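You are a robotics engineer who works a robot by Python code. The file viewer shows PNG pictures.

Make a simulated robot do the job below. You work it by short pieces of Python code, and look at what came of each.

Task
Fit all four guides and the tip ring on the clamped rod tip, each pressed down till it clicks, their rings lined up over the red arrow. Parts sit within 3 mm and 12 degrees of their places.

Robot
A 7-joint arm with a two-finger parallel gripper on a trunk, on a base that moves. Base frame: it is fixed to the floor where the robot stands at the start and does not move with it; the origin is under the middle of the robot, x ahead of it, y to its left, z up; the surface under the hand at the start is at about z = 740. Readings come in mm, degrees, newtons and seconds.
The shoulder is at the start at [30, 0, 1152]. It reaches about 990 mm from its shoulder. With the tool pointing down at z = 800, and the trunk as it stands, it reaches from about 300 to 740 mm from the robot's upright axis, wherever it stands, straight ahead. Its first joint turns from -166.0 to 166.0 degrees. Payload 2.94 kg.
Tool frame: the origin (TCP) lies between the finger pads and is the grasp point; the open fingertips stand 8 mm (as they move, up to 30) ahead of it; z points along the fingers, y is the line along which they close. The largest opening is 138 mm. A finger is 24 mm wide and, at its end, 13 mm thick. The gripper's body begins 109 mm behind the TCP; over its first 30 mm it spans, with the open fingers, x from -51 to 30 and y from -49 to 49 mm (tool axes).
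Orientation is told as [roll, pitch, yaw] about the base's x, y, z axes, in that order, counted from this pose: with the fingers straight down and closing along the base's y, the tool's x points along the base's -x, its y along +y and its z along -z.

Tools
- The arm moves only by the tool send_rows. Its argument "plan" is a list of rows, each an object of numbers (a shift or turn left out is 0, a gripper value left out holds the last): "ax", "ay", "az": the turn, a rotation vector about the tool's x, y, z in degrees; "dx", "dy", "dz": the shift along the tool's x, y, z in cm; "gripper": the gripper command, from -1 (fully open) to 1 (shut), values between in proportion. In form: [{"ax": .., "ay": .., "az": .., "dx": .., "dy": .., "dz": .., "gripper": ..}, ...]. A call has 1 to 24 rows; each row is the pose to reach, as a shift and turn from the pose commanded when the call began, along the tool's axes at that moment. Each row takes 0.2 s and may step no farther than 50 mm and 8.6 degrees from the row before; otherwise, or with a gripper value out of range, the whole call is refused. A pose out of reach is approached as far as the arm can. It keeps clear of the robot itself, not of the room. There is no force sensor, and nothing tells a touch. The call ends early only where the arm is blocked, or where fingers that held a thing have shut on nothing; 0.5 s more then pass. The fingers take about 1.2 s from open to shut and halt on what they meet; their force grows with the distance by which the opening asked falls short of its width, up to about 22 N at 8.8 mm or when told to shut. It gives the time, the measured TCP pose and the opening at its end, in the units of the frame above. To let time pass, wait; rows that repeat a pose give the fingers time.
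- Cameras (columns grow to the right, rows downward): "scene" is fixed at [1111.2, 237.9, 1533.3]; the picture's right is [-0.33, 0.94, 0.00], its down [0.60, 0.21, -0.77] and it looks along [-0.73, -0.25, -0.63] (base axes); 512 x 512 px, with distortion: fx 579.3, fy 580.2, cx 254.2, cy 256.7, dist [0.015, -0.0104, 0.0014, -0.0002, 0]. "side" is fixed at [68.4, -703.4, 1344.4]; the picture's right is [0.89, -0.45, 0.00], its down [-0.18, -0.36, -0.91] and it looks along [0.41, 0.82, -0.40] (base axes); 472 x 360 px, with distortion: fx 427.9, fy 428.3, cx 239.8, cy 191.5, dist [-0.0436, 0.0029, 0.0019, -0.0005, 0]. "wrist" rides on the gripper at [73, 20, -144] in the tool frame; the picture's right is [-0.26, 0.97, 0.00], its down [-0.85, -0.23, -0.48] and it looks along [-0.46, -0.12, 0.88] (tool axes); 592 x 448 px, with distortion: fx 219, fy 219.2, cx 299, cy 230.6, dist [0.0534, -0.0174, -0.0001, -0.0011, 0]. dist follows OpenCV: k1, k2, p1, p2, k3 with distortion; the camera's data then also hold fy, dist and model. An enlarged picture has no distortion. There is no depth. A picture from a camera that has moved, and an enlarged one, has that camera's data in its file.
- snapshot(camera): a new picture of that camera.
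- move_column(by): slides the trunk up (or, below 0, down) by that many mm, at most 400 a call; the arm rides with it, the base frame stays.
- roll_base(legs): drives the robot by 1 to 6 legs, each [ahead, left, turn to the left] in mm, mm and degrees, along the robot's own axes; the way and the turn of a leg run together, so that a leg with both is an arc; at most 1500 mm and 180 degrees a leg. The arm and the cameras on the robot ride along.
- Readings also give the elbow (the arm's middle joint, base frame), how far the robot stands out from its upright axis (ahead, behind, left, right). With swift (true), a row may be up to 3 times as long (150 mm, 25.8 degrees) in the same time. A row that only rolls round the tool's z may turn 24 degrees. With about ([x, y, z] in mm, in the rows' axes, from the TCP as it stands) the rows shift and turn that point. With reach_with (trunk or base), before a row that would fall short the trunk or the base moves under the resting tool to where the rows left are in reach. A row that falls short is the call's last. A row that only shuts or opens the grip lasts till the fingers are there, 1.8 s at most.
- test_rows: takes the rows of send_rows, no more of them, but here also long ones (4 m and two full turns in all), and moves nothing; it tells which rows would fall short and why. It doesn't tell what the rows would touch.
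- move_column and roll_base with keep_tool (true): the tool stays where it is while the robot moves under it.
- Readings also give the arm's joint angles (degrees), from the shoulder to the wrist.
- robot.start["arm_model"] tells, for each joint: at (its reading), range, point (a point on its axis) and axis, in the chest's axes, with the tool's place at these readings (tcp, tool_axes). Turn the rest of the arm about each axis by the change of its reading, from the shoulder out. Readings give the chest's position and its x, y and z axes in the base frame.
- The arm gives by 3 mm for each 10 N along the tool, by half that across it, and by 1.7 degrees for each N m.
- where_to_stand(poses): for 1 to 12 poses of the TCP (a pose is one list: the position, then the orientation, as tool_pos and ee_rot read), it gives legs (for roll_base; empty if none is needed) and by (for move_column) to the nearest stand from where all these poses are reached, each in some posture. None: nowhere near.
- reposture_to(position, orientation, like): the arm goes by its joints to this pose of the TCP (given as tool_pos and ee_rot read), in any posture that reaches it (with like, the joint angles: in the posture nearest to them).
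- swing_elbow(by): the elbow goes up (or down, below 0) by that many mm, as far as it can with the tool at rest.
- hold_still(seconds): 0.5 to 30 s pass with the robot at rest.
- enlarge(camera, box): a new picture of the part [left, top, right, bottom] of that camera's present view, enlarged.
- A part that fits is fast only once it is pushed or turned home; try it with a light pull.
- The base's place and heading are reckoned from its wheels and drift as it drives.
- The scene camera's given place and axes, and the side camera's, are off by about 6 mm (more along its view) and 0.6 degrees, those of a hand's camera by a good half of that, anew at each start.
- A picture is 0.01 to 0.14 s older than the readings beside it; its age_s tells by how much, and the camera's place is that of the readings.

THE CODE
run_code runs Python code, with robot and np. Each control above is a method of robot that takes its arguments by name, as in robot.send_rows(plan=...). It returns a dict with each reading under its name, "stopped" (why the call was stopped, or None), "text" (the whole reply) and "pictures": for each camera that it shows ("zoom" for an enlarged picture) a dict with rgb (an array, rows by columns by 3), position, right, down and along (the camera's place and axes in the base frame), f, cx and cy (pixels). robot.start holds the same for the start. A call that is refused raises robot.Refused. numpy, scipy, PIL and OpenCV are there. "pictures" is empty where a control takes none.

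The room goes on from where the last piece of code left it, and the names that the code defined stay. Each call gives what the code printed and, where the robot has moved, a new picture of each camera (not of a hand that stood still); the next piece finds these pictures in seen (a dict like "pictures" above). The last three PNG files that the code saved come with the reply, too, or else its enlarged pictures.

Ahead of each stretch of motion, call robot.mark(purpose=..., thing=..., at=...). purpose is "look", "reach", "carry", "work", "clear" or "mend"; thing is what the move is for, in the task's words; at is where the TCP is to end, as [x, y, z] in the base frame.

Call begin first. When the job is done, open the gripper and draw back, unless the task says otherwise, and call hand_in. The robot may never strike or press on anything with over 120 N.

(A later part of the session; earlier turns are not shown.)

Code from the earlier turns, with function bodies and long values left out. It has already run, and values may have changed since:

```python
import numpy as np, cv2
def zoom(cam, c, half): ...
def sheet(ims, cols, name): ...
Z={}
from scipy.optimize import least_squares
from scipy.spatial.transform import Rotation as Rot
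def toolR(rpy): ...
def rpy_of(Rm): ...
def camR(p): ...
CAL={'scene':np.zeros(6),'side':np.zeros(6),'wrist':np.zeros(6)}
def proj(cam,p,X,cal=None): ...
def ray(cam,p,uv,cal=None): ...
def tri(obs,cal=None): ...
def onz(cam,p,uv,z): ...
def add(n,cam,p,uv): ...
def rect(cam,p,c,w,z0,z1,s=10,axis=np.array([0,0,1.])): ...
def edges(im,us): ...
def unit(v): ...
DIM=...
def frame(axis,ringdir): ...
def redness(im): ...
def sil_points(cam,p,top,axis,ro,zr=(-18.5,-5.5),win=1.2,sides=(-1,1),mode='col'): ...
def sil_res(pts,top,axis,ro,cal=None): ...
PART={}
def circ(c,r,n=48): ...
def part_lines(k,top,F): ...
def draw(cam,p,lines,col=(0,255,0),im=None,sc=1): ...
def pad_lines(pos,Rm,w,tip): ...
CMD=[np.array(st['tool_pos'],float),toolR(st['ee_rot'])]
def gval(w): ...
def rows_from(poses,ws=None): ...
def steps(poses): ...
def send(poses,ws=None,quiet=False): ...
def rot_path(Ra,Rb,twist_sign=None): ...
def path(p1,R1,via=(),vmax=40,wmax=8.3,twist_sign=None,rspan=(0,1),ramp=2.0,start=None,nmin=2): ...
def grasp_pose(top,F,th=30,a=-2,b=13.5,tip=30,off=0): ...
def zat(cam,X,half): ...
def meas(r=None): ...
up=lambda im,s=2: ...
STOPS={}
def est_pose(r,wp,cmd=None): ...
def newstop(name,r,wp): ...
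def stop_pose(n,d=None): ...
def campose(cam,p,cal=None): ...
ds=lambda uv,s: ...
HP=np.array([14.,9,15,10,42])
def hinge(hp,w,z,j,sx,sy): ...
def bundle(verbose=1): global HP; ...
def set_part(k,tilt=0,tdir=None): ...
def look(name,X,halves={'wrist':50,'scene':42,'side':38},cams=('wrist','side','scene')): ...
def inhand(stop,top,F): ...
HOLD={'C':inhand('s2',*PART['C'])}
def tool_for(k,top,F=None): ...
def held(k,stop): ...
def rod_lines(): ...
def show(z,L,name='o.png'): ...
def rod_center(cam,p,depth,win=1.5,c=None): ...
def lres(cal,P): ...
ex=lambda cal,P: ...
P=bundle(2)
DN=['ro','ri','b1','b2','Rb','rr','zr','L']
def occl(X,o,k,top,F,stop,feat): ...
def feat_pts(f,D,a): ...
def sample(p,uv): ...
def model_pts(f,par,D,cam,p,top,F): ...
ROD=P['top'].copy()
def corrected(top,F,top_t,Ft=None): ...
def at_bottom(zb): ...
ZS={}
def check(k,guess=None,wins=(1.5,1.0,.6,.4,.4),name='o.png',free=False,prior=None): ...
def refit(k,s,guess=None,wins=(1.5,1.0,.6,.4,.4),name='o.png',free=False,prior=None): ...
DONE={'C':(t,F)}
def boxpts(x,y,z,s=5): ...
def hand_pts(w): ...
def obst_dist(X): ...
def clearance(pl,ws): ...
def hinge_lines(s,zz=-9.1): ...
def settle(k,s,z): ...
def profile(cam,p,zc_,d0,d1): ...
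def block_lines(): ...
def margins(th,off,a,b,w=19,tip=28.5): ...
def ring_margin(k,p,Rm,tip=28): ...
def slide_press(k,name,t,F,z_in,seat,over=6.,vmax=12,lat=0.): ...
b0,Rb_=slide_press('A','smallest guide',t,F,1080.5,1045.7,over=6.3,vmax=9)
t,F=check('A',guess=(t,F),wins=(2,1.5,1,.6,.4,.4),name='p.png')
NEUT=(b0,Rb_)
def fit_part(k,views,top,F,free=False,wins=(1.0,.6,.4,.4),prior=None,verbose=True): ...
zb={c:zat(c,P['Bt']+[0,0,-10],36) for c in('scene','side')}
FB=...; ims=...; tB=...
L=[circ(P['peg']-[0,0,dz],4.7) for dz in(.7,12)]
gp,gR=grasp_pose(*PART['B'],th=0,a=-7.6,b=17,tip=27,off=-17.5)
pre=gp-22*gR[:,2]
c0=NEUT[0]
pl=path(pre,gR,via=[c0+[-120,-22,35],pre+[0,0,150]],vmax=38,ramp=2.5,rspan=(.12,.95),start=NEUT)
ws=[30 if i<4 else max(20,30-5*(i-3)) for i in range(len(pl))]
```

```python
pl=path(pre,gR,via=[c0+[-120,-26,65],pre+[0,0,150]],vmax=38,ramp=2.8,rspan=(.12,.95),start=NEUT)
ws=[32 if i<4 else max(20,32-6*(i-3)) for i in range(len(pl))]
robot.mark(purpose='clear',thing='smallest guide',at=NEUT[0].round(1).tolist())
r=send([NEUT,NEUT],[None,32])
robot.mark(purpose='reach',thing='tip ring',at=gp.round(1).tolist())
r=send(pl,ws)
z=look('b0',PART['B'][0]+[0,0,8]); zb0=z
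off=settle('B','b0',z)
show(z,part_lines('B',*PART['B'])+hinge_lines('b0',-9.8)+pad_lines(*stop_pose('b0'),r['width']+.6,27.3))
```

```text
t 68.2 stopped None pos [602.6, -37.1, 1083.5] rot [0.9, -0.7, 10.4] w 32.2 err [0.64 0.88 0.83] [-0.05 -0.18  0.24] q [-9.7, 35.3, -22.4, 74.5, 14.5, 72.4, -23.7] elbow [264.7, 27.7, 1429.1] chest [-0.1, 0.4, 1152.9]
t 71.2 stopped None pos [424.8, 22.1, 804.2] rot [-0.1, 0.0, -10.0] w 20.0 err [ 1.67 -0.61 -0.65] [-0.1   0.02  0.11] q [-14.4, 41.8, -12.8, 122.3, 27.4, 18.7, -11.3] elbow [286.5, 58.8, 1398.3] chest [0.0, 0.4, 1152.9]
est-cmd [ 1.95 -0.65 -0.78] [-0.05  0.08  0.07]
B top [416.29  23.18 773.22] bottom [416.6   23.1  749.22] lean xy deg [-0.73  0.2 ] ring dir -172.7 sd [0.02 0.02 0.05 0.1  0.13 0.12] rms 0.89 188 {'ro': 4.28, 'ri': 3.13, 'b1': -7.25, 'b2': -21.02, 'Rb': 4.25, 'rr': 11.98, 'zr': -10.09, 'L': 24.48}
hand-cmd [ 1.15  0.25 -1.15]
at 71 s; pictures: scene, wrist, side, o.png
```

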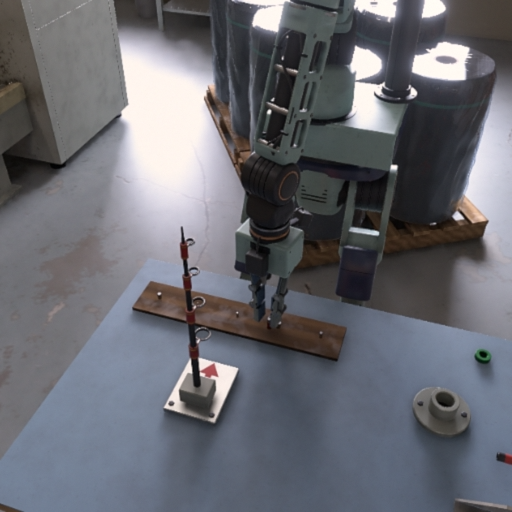

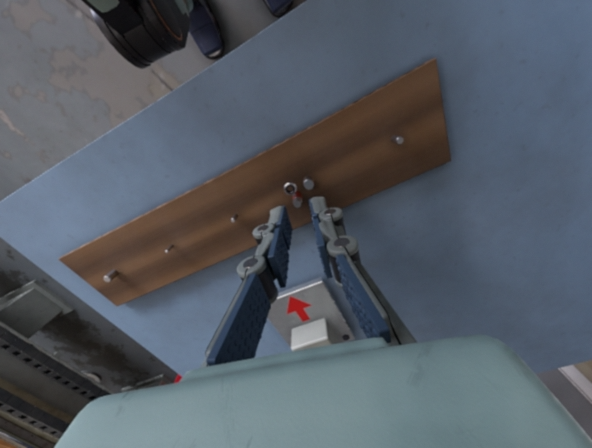

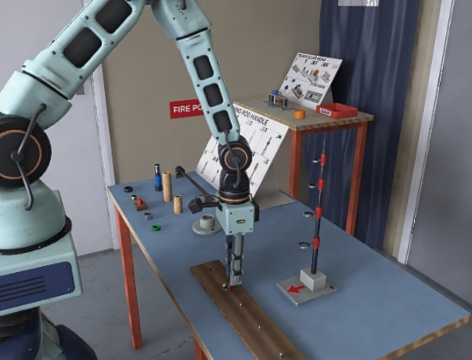

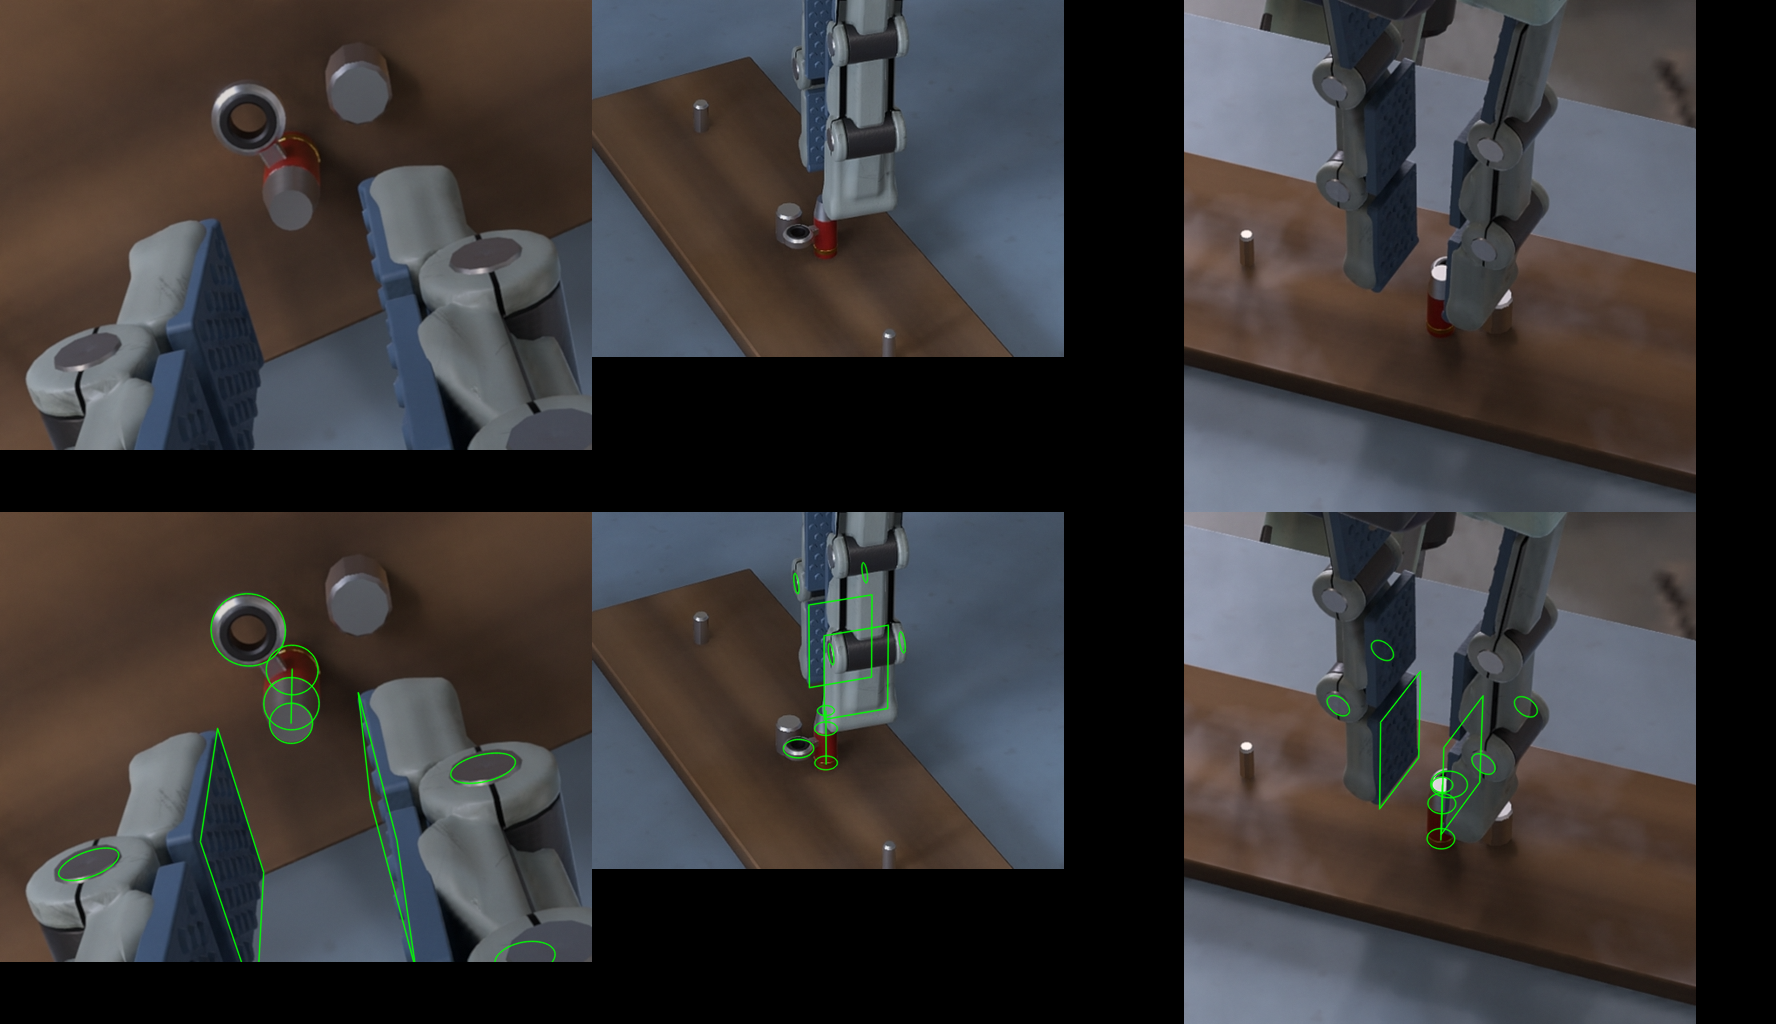

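```python
def depth_fix(s,z,clicks,zz,X):
    v=unit(campose('wrist',z['wrist'])[0]-X); tp,tR=stop_pose(s)
    f=lambda d: np.concatenate([proj(c,z[c],tp+d[0]*v+tR@hinge(HP,STOPS[s]['w'],zz,0,sx,sy))[0]-uv for c,uv,sx,sy in clicks])
    o=least_squares(f,[0.]); STOPS[s]['d'][:3]+=o.x[0]*v; print(o.x,o.fun.round(1)); return stop_pose(s)[0]-CMD[0]
off=depth_fix('b0',zb0,[('scene',(153,188),-1,-1),('scene',(299,249),-1,1),('side',(204,68),1,1),('side',(238,138),1,-1)],-9.8,PART['B'][0]); print(off)
assert np.linalg.norm(off)<2.5
pl=path(gp-off,gR,vmax=9); n=len(pl)
r=send(pl,[16]+[None]*(n-1))
z=look('b1',PART['B'][0]+[0,0,0]); zb1=z
settle('B','b1',z); print(inhand('b1',*PART['B'])[0])
show(z,part_lines('B',*PART['B'])+hinge_lines('b1',-10)+pad_lines(*stop_pose('b1'),r['width']+.6,27.1))
```

```text
[1.21091828] [ 1.9  1.7  1.2 -1.1 -1.3  0.5 -0.6  1. ]
[ 0.75682185  0.44645793 -0.02386472]
t 72.5 stopped None pos [422.6, 22.4, 782.8] rot [-0.1, -0.1, -10.0] w 15.8 err [ 0.23  0.14 -0.07] [-0.12 -0.08  0.11] q [-12.6, 44.9, -10.5, 121.7, 28.3, 15.8, -12.3] elbow [302.4, 53.9, 1383.7] chest [-0.1, 0.5, 1152.9]
est-cmd [1.04 0.86 0.12] [ 0.02 -0.    0.04]
B top [416.36  23.93 773.17] bottom [416.61  23.92 749.17] lean xy deg [-0.59  0.03] ring dir -172.6 sd [0.02 0.02 0.05 0.1  0.13 0.12] rms 0.92 183 {'ro': 4.29, 'ri': 3.13, 'b1': -7.26, 'b2': -21.01, 'Rb': 4.26, 'rr': 12.0, 'zr': -10.1, 'L': 24.48}
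hand-cmd [ 0.2   0.98 -0.2 ]
[ 6.95945537 -0.42591663  9.82469206]
at 72 s; pictures: scene, wrist, side, o.png
```

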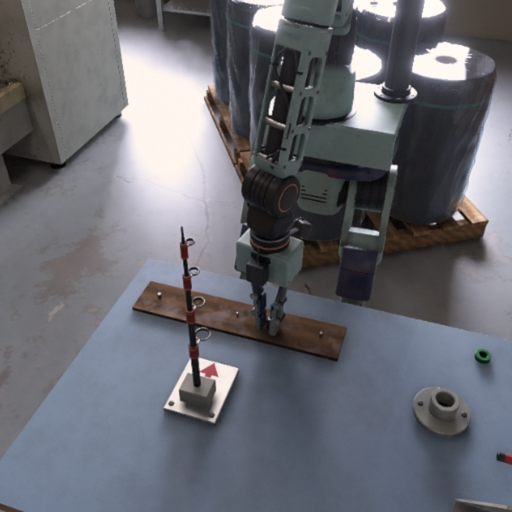

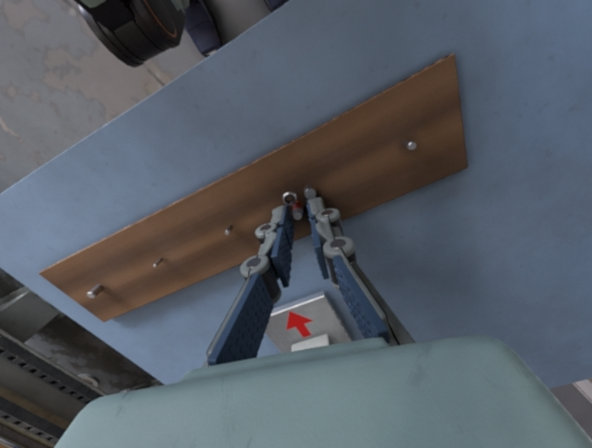

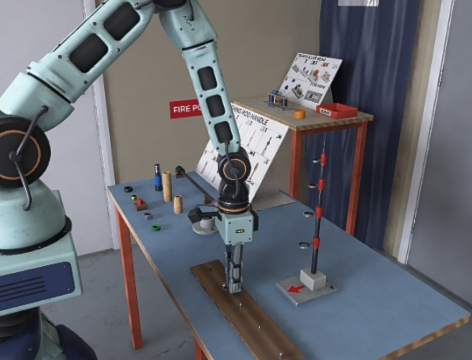

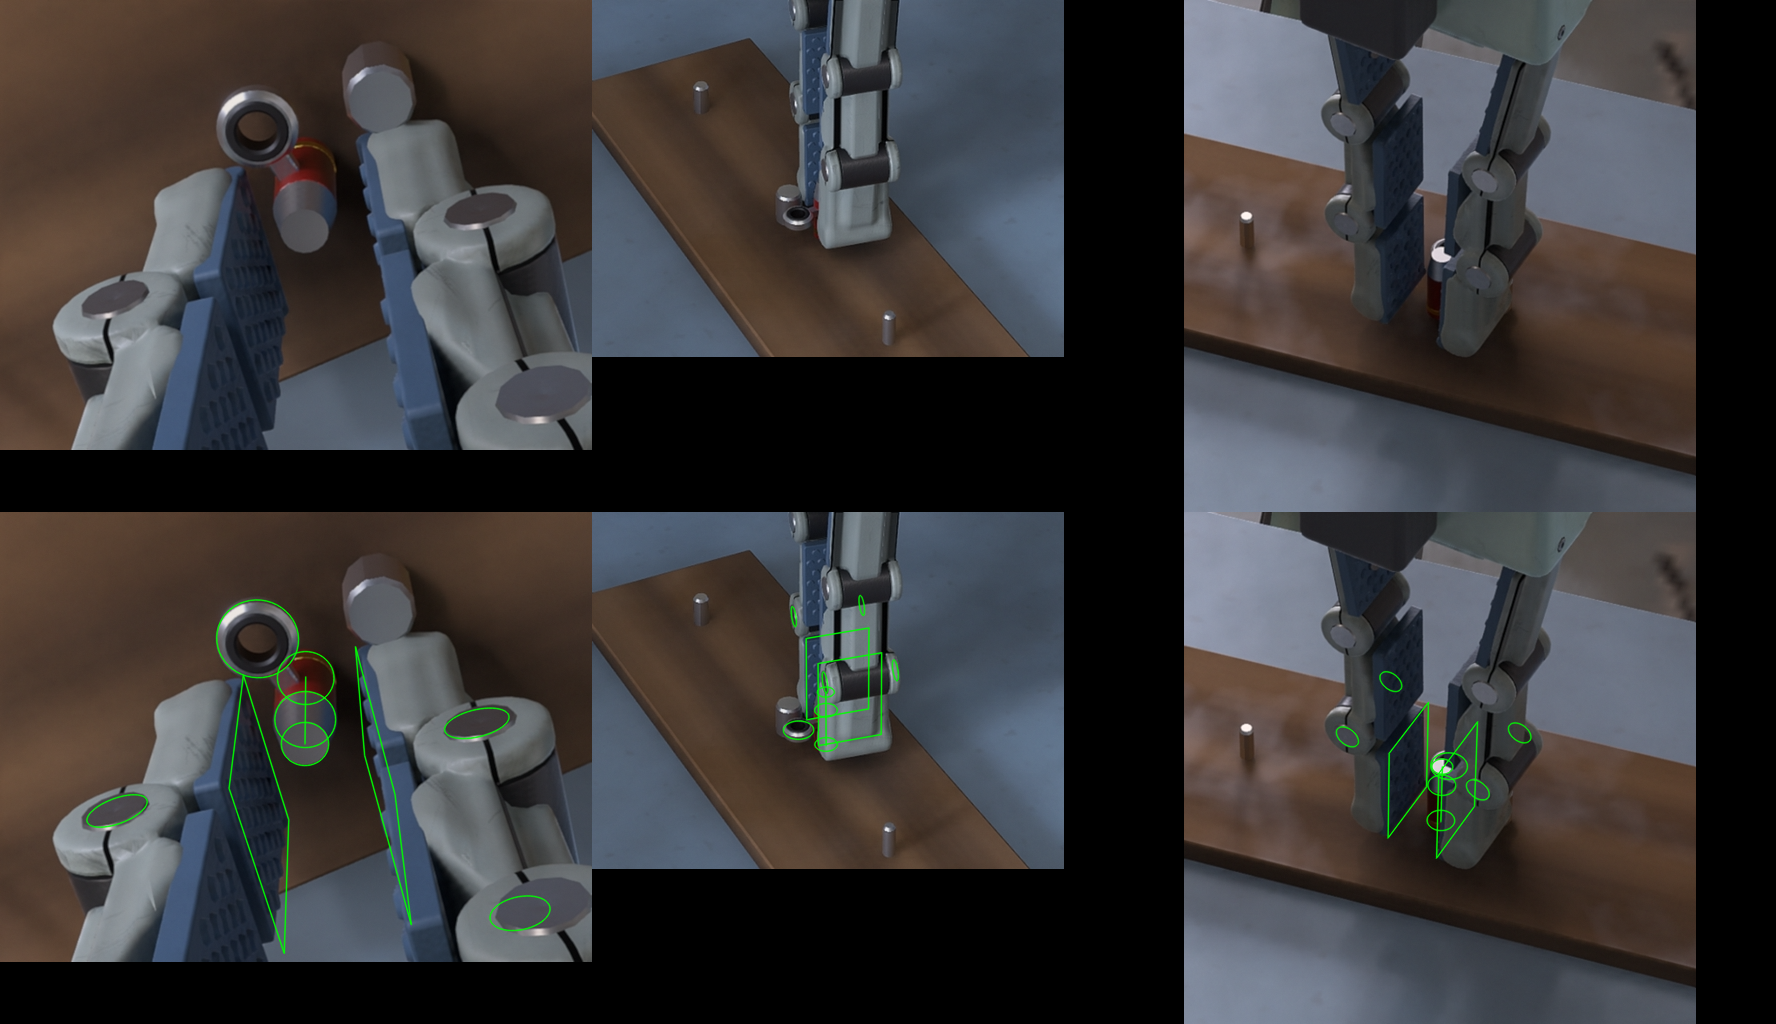

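```python
q=(CMD[0]+gR@[-.45,-.35,0],gR)
r=send([q,q],[None,0])
z=look('b2',PART['B'][0]+[0,0,0]); zb2=z
settle('B','b2',z); HOLD['B']=inhand('b2',*PART['B']); print(HOLD['B'])
show(z,part_lines('B',*PART['B'])+hinge_lines('b2',-10.4))
hp,hR=tool_for('B',at_bottom(ROD[2]+5)); hp=hp-[-.4,.5,.7]; c0=CMD[0]
pl=path(hp+[0,0,7],hR,via=[c0+[0,0,260],hp+[-70,20,70]],vmax=42,ramp=2.8,rspan=(.1,.95))+[(hp+[0,0,2.5],hR),(hp,hR)]
clearance(pl,[9]*len(pl)); print(robot.test_rows(plan=rows_from(pl))['text'])
```

```text
t 73.1 stopped None pos [422.6, 22.4, 782.7] rot [-0.1, 0.0, -10.0] w 8.4 err [-0.16  0.56 -0.17] [-0.1   0.02  0.11] q [-12.5, 44.9, -10.5, 121.7, 28.3, 15.7, -12.3] elbow [302.4, 53.9, 1383.7] chest [-0.1, 0.4, 1152.8]
est-cmd [ 0.59  1.2  -0.01] [0.04 0.05 0.04]
B top [416.4   24.36 773.09] bottom [416.34  24.27 749.09] lean xy deg [0.15 0.2 ] ring dir -173.0 sd [0.02 0.02 0.05 0.14 0.17 0.14] rms 0.82 134 {'ro': 4.21, 'ri': 3.14, 'b1': -7.26, 'b2': -21.01, 'Rb': 4.27, 'rr': 11.96, 'zr': -10.09, 'L': 24.5}
hand-cmd [-0.13  0.93 -0.25]
(array([7.08528277, 0.03017207, 9.77689518]), array([[ 0.95390999, -0.30009126,  0.00098045],
       [-0.30009183, -0.95391019,  0.0004883 ],
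       [ 0.00078873, -0.00076002, -0.9999994 ]]))
1 [423.  22. 793.] [  0.   0. -10.] (17.2, 'fing', 'table')
2 [423.  22. 817.] [  0.   0. -10.] (32.0, 'fing', 'table')
3 [426.  21. 856.] [  0.   0. -11.] (61.2, 'fing', 'table')
4 [430.  19. 896.] [  0.   0. -11.] (94.5, 'body', 'ringD')
5 [437.  17. 936.] [  0.   0. -12.] (92.7, 'body', 'ringD')
6 [446.  13. 975.] [  0.   0. -13.] (86.5, 'body', 'ringA')
7 [ 457.    9. 1013.] [  0.   0. -13.] (86.7, 'body', 'ringA')
8 [ 472.    4. 1051.] [  0.   0. -14.] (92.5, 'fing', 'ringD')
9 [ 490.   -2. 1086.] [  0.   0. -15.] (77.3, 'fing', 'ringA')
10 [ 512.  -10. 1119.] [  0.   0. -15.] (62.0, 'fing', 'ringA')
11 [ 541.  -20. 1145.] [  0.   0. -16.] (50.6, 'fing', 'rod')
12 [ 576.  -31. 1155.] [  0.   0. -17.] (30.9, 'fing', 'rod')
13 [ 598.  -38. 1147.] [  0.   0. -17.] (21.4, 'fing', 'rod')
14 [ 606.  -40. 1141.] [  0.   0. -17.] (15.6, 'fing', 'rod')
15 [ 606.  -40. 1137.] [  0.   0. -17.] (11.3, 'fing', 'rod')
16 [ 606.  -40. 1134.] [  0.   0. -17.] (9.0, 'fing', 'rod')
every row is in reach
at 73 s; pictures: scene, wrist, side, o.png
```

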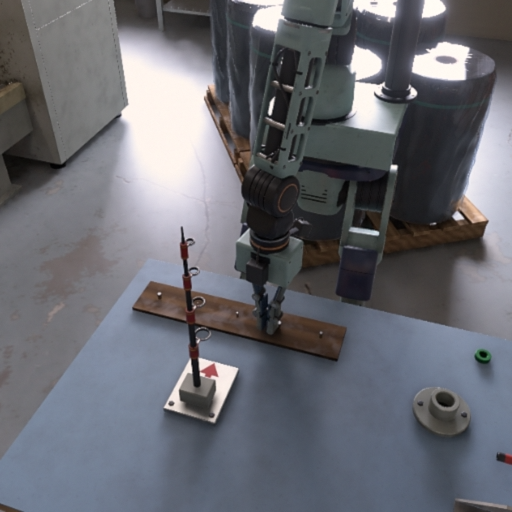

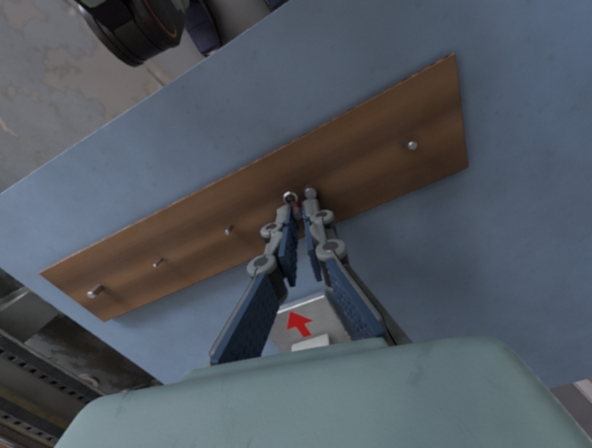

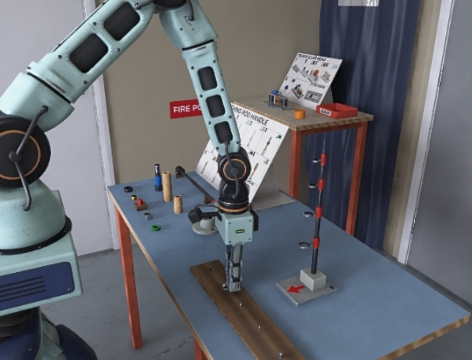

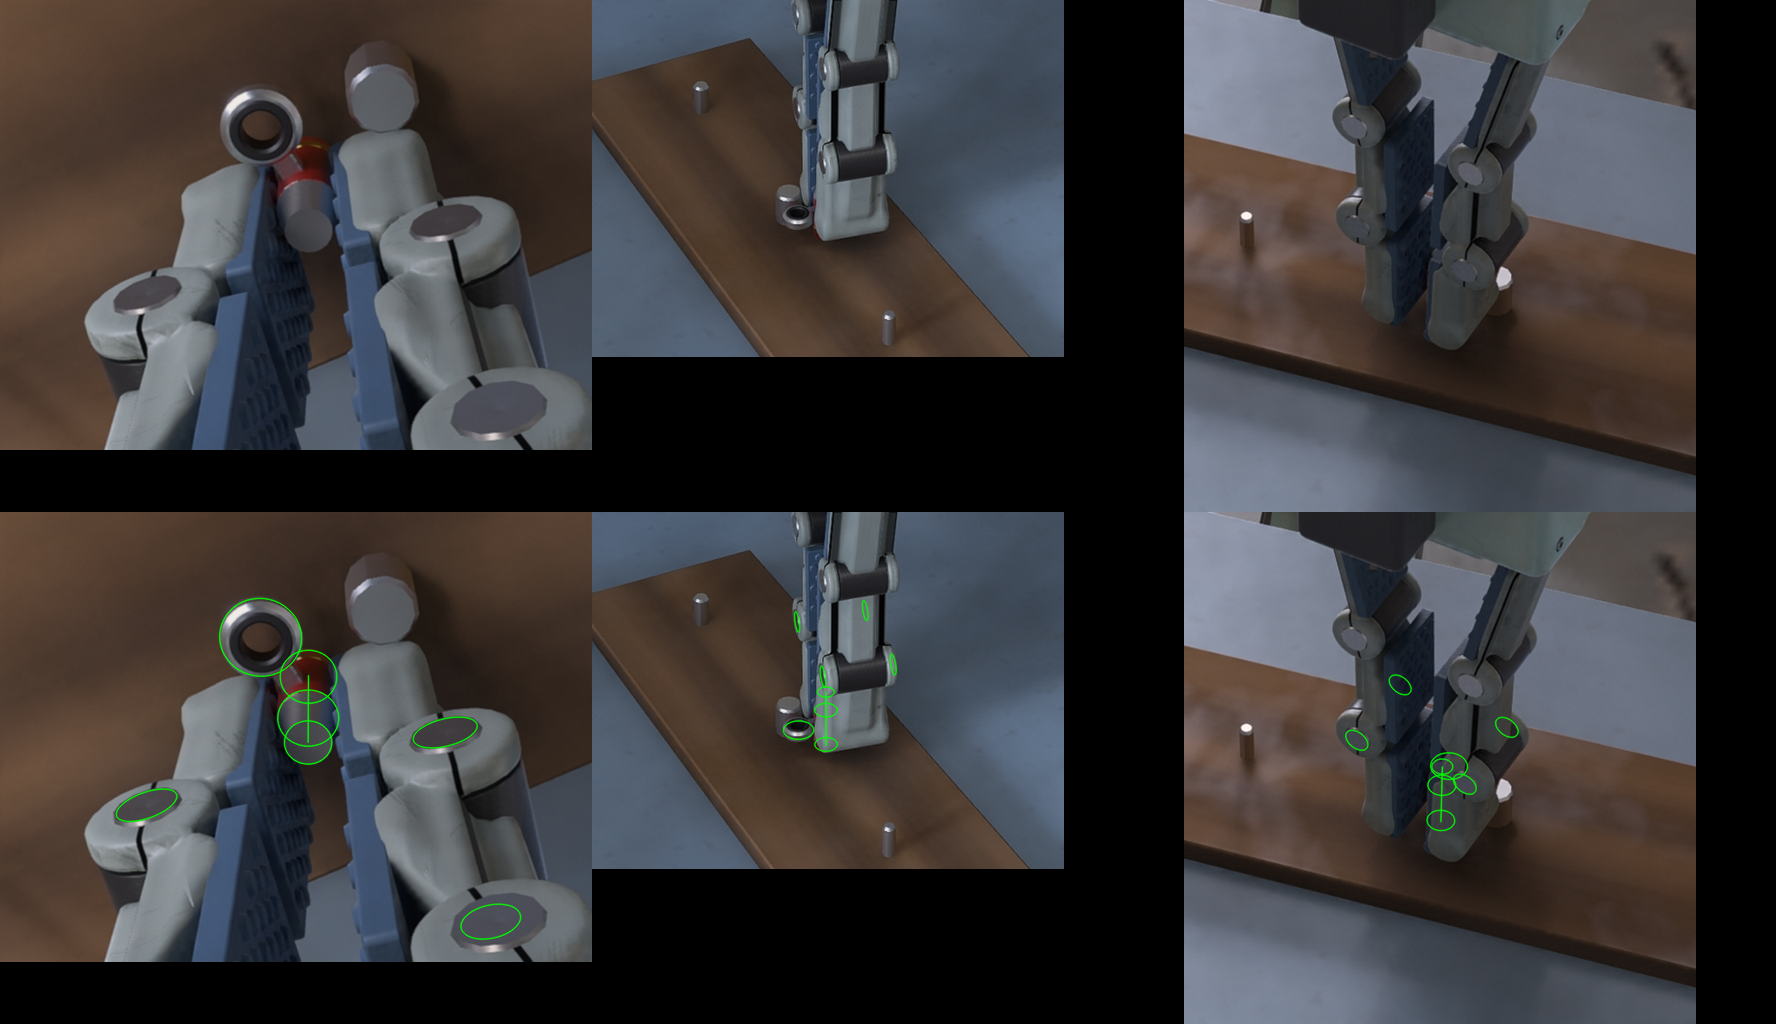

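```python
robot.mark(purpose='carry',thing='tip ring',at=hp.round(1).tolist())
r=send(pl)
z=look('t0',ROD+[0,0,14]); ZS['t0']=z
show(z,part_lines('B',*held('B','t0'))+hinge_lines('t0',-10.4)+rod_lines())
sheet([up(z['side']['rgb'][90:270,150:330],4),up(z['scene']['rgb'][130:370,130:370],3)],2,'p.png')
```

```text
t 76.6 stopped None pos [605.5, -40.6, 1134.0] rot [-0.1, 0.1, -16.5] w 8.4 err [-0.31 -0.25 -0.43] [-0.11  0.08  0.19] q [-14.2, 36.4, -31.8, 66.7, 18.4, 81.7, 1.4] elbow [265.6, 43.1, 1424.0] chest [-1.1, -0.7, 1153.2]
est-cmd [ 0.5  -0.79 -0.7 ] [-0.13  0.05  0.17]
at 77 s; pictures: scene, wrist, side, o.png, p.png
```

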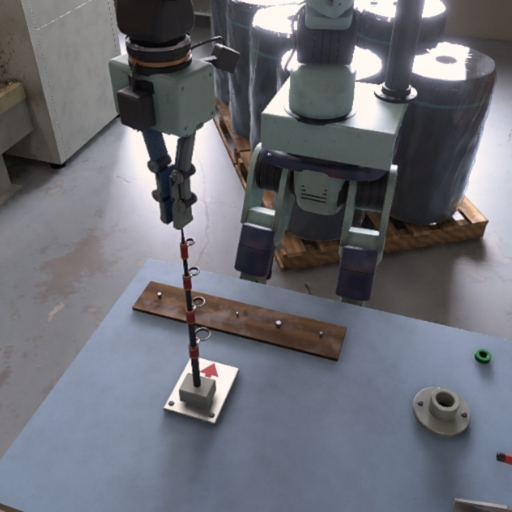

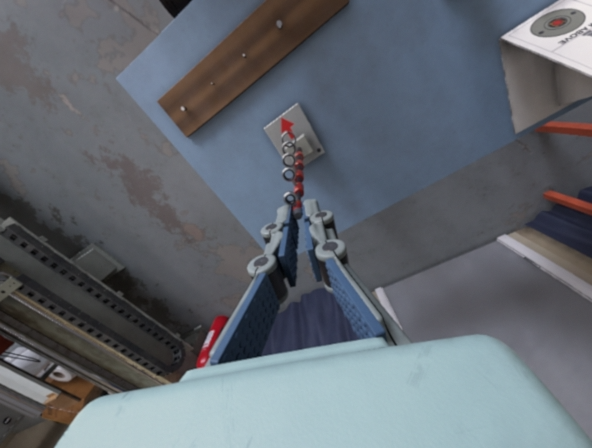

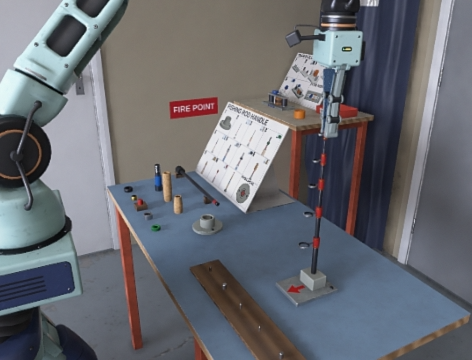

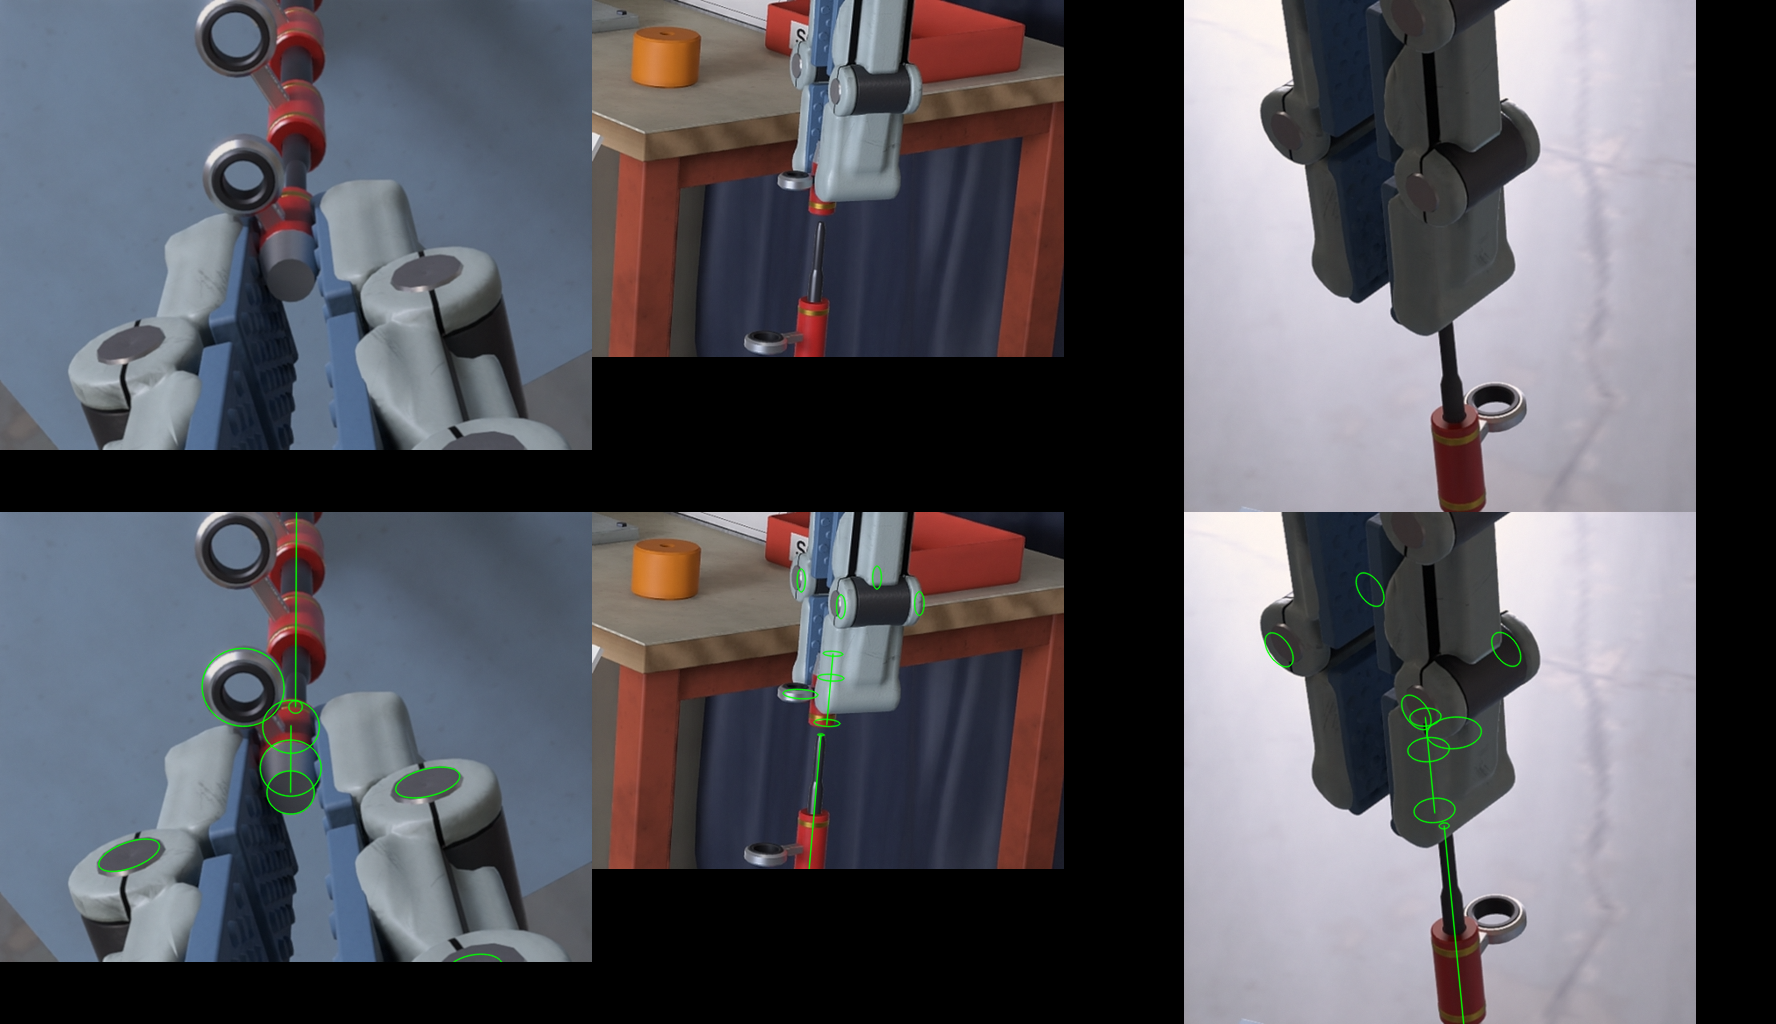

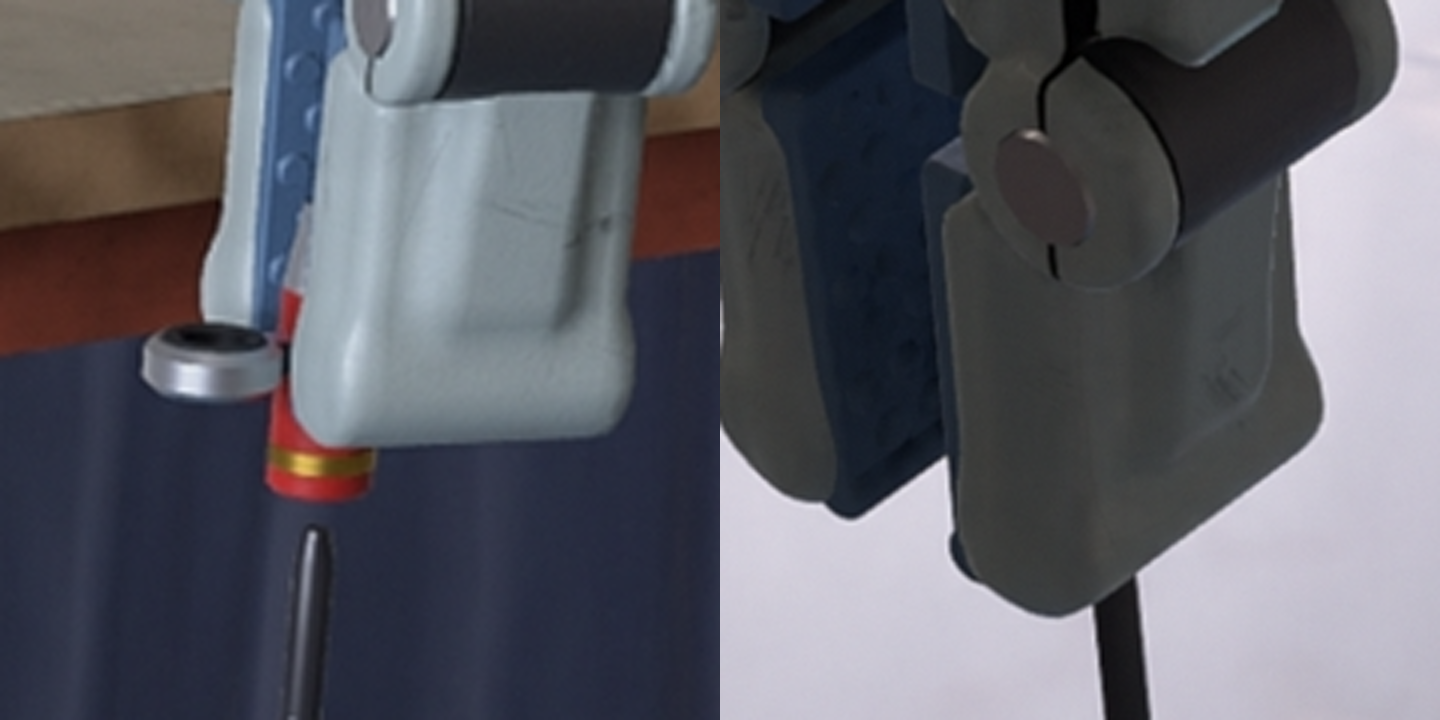

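```python
PART['A']=(np.r_[ROD[:2],DONE['A'][0][2]],frame(np.array([0,0,1.]),DONE['A'][1][:,0]))
def measureB(s,guess=None):
    z=ZS[s]; settle('A',s,z)
    t,F=guess or held('B',s); F0=held('B',s)[1]
    for i in range(2):
        t,F,ims=fit_part('B',[(c,z[c],s) for c in('side','wrist')],t,F,wins=(1.5,1,.6,.4) if i==0 else (.5,.35,.35),prior=lambda a,b:Rot.from_matrix(b@F0.T).as_rotvec(degrees=True)/.3,verbose=i==1)
        v=unit(campose('wrist',z['wrist'])[0]-(PART['A'][0]-[0,0,8])); STOPS[s]['d'][:3]+=v*((t-held('B',s)[0])@v)
    print('in hand',inhand(s,t,F)[0].round(2),'hand-cmd',(stop_pose(s)[0]-CMD[0]).round(2))
    b=t-24*F[:,2]; print('off rod: top',(t-ROD)[:2].round(2),'bottom',(b-ROD).round(2))
    for c,ds_ in [('side',(6,12,22)),('wrist',(12,22)),('scene',(12,22))]:
        u=unit(np.cross(ROD-campose(c,z[c])[0],[0,0,1]))
        print(c,'u',u.round(2),'sleeve',((b-ROD)@u).round(2),'rod',[np.round(rod_center(c,z[c],d,win=.8,c=ROD)[1],2).tolist() for d in ds_])
    sheet(ims+[draw('scene',z['scene'],hinge_lines(s,-10.4)+rod_lines())]+[up(z['side']['rgb'][120:270,155:305],4),z['wrist']['rgb']],3,'o.png')
    return t,F
t,F=measureB('t0')
```

```text
A top [ 599.93  -38.53 1070.13] bottom [ 599.65  -38.33 1046.14] lean xy deg [ 0.67 -0.47] ring dir -178.8 sd [0.03 0.02 0.05 0.1  0.13 0.09] rms 0.94 193 {'ro': 4.97, 'ri': 2.49, 'b1': -2.89, 'b2': -20.87, 'Rb': 5.78, 'rr': 18.99, 'zr': -9.72, 'L': 24.24}
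hand-cmd [-0.66 -0.13 -1.19]
B top [ 598.11  -38.29 1124.44] bottom [ 598.    -38.14 1100.44] lean xy deg [ 0.26 -0.37] ring dir -179.1 sd [0.03 0.02 0.04 0.14 0.15 0.15] rms 0.79 215 {'ro': 4.19, 'ri': 3.13, 'b1': -7.25, 'b2': -21.01, 'Rb': 4.28, 'rr': 11.97, 'zr': -10.09, 'L': 24.5}
in hand [7.06 0.03 9.77] hand-cmd [-0.93  0.03 -0.23]
off rod: top [-0.52 -0.52] bottom [-0.63 -0.36  4.08]
side u [ 0.78 -0.62  0.  ] sleeve -0.27 rod [[4.97, 0.34, 2.7], [4.39, 0.36, 2.7], [4.13, 0.06, 4.2]]
wrist u [-0.53 -0.85  0.  ] sleeve 0.64 rod [[11.19, 0.0, 3.1], [4.08, -0.04, 4.7]]
scene u [-0.47  0.88  0.  ] sleeve -0.02 rod [[36.29, 0.06, 3.1], [32.8, 0.06, 4.5]]
at 77 s; pictures: o.png
```

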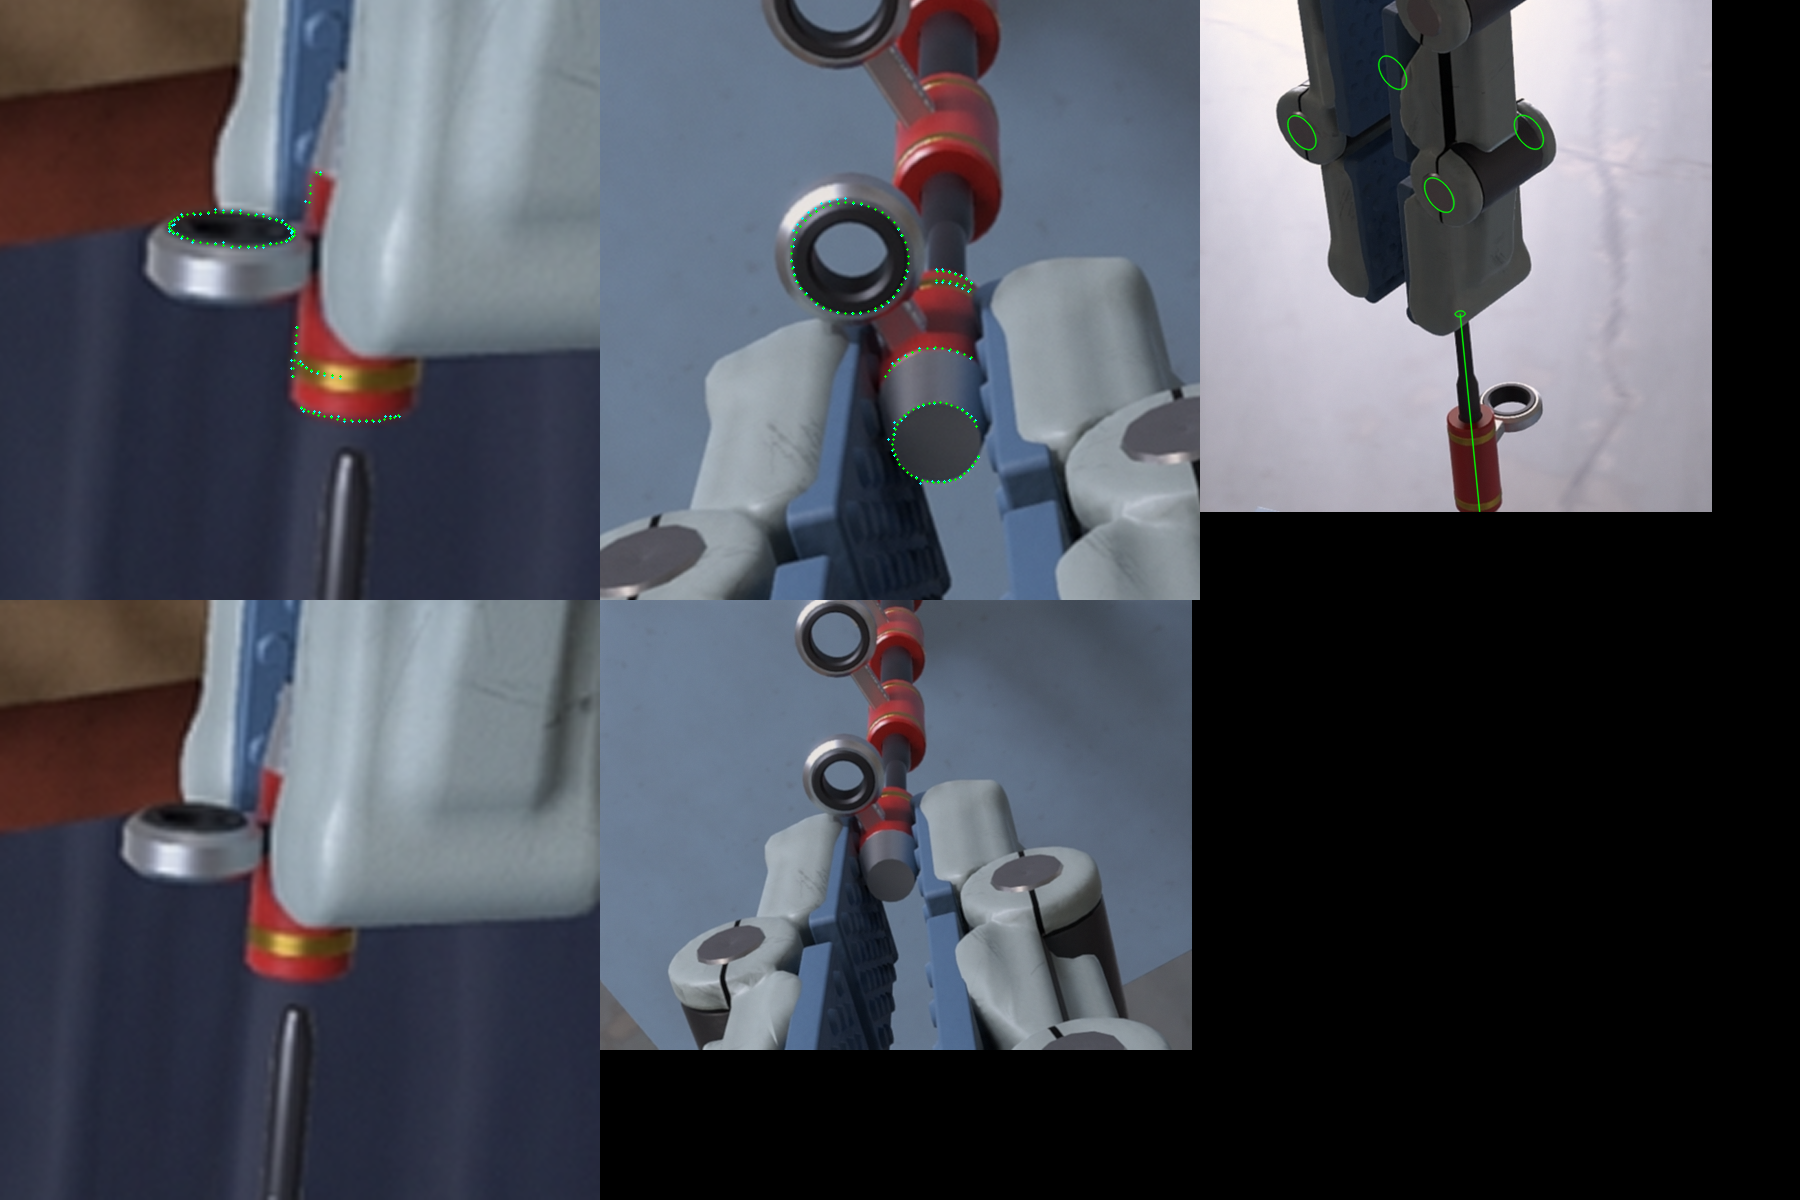

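```python
b=t-24*F[:,2]
robot.mark(purpose='carry',thing='tip ring',at=(CMD[0]+[.65,.35,-19.7]).round(1).tolist())
r=send([(CMD[0]+[.65,.38,-2.8],CMD[1])])
ZS['t1']=look('t1',ROD+[0,0,14]); t,F=measureB('t1')
```

```text
t 77.2 stopped None pos [605.9, -39.6, 1130.6] rot [-0.1, 0.1, -16.5] w 8.4 err [-0.56  0.37 -1.03] [-0.11  0.08  0.19] q [-14.2, 36.7, -31.7, 66.8, 18.4, 81.4, 1.5] elbow [264.2, 41.4, 1425.9] chest [-1.0, -0.6, 1153.2]
est-cmd [ 0.71  0.23 -0.52] [-0.11  0.07  0.12]
A top [ 600.21  -37.74 1070.08] bottom [ 599.93  -37.6  1046.08] lean xy deg [ 0.67 -0.33] ring dir -178.8 sd [0.03 0.02 0.05 0.11 0.13 0.09] rms 1.01 192 {'ro': 4.96, 'ri': 2.5, 'b1': -2.89, 'b2': -20.86, 'Rb': 5.77, 'rr': 19.0, 'zr': -9.72, 'L': 24.24}
hand-cmd [-0.73  0.12 -0.95]
B top [ 598.84  -37.74 1121.34] bottom [ 598.68  -37.62 1097.34] lean xy deg [ 0.39 -0.3 ] ring dir -179.2 sd [0.02 0.02 0.04 0.14 0.14 0.14] rms 0.82 219 {'ro': 4.2, 'ri': 3.12, 'b1': -7.25, 'b2': -21.02, 'Rb': 4.29, 'rr': 11.97, 'zr': -10.11, 'L': 24.48}
in hand [7.05 0.03 9.77] hand-cmd [-0.85  0.2  -0.53]
off rod: top [0.22 0.03] bottom [0.05 0.16 0.98]
side u [ 0.78 -0.62  0.  ] sleeve -0.06 rod [[5.04, 0.34, 2.7], [4.45, 0.36, 2.7], [4.18, 0.06, 4.2]]
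wrist u [-0.54 -0.84  0.  ] sleeve -0.16 rod [[11.19, -0.3, 2.7], [4.28, -0.44, 4.1]]
scene u [-0.47  0.88  0.  ] sleeve 0.11 rod [[36.22, 0.06, 3.1], [32.75, 0.06, 4.5]]
at 77 s; pictures: scene, wrist, side, o.png
```

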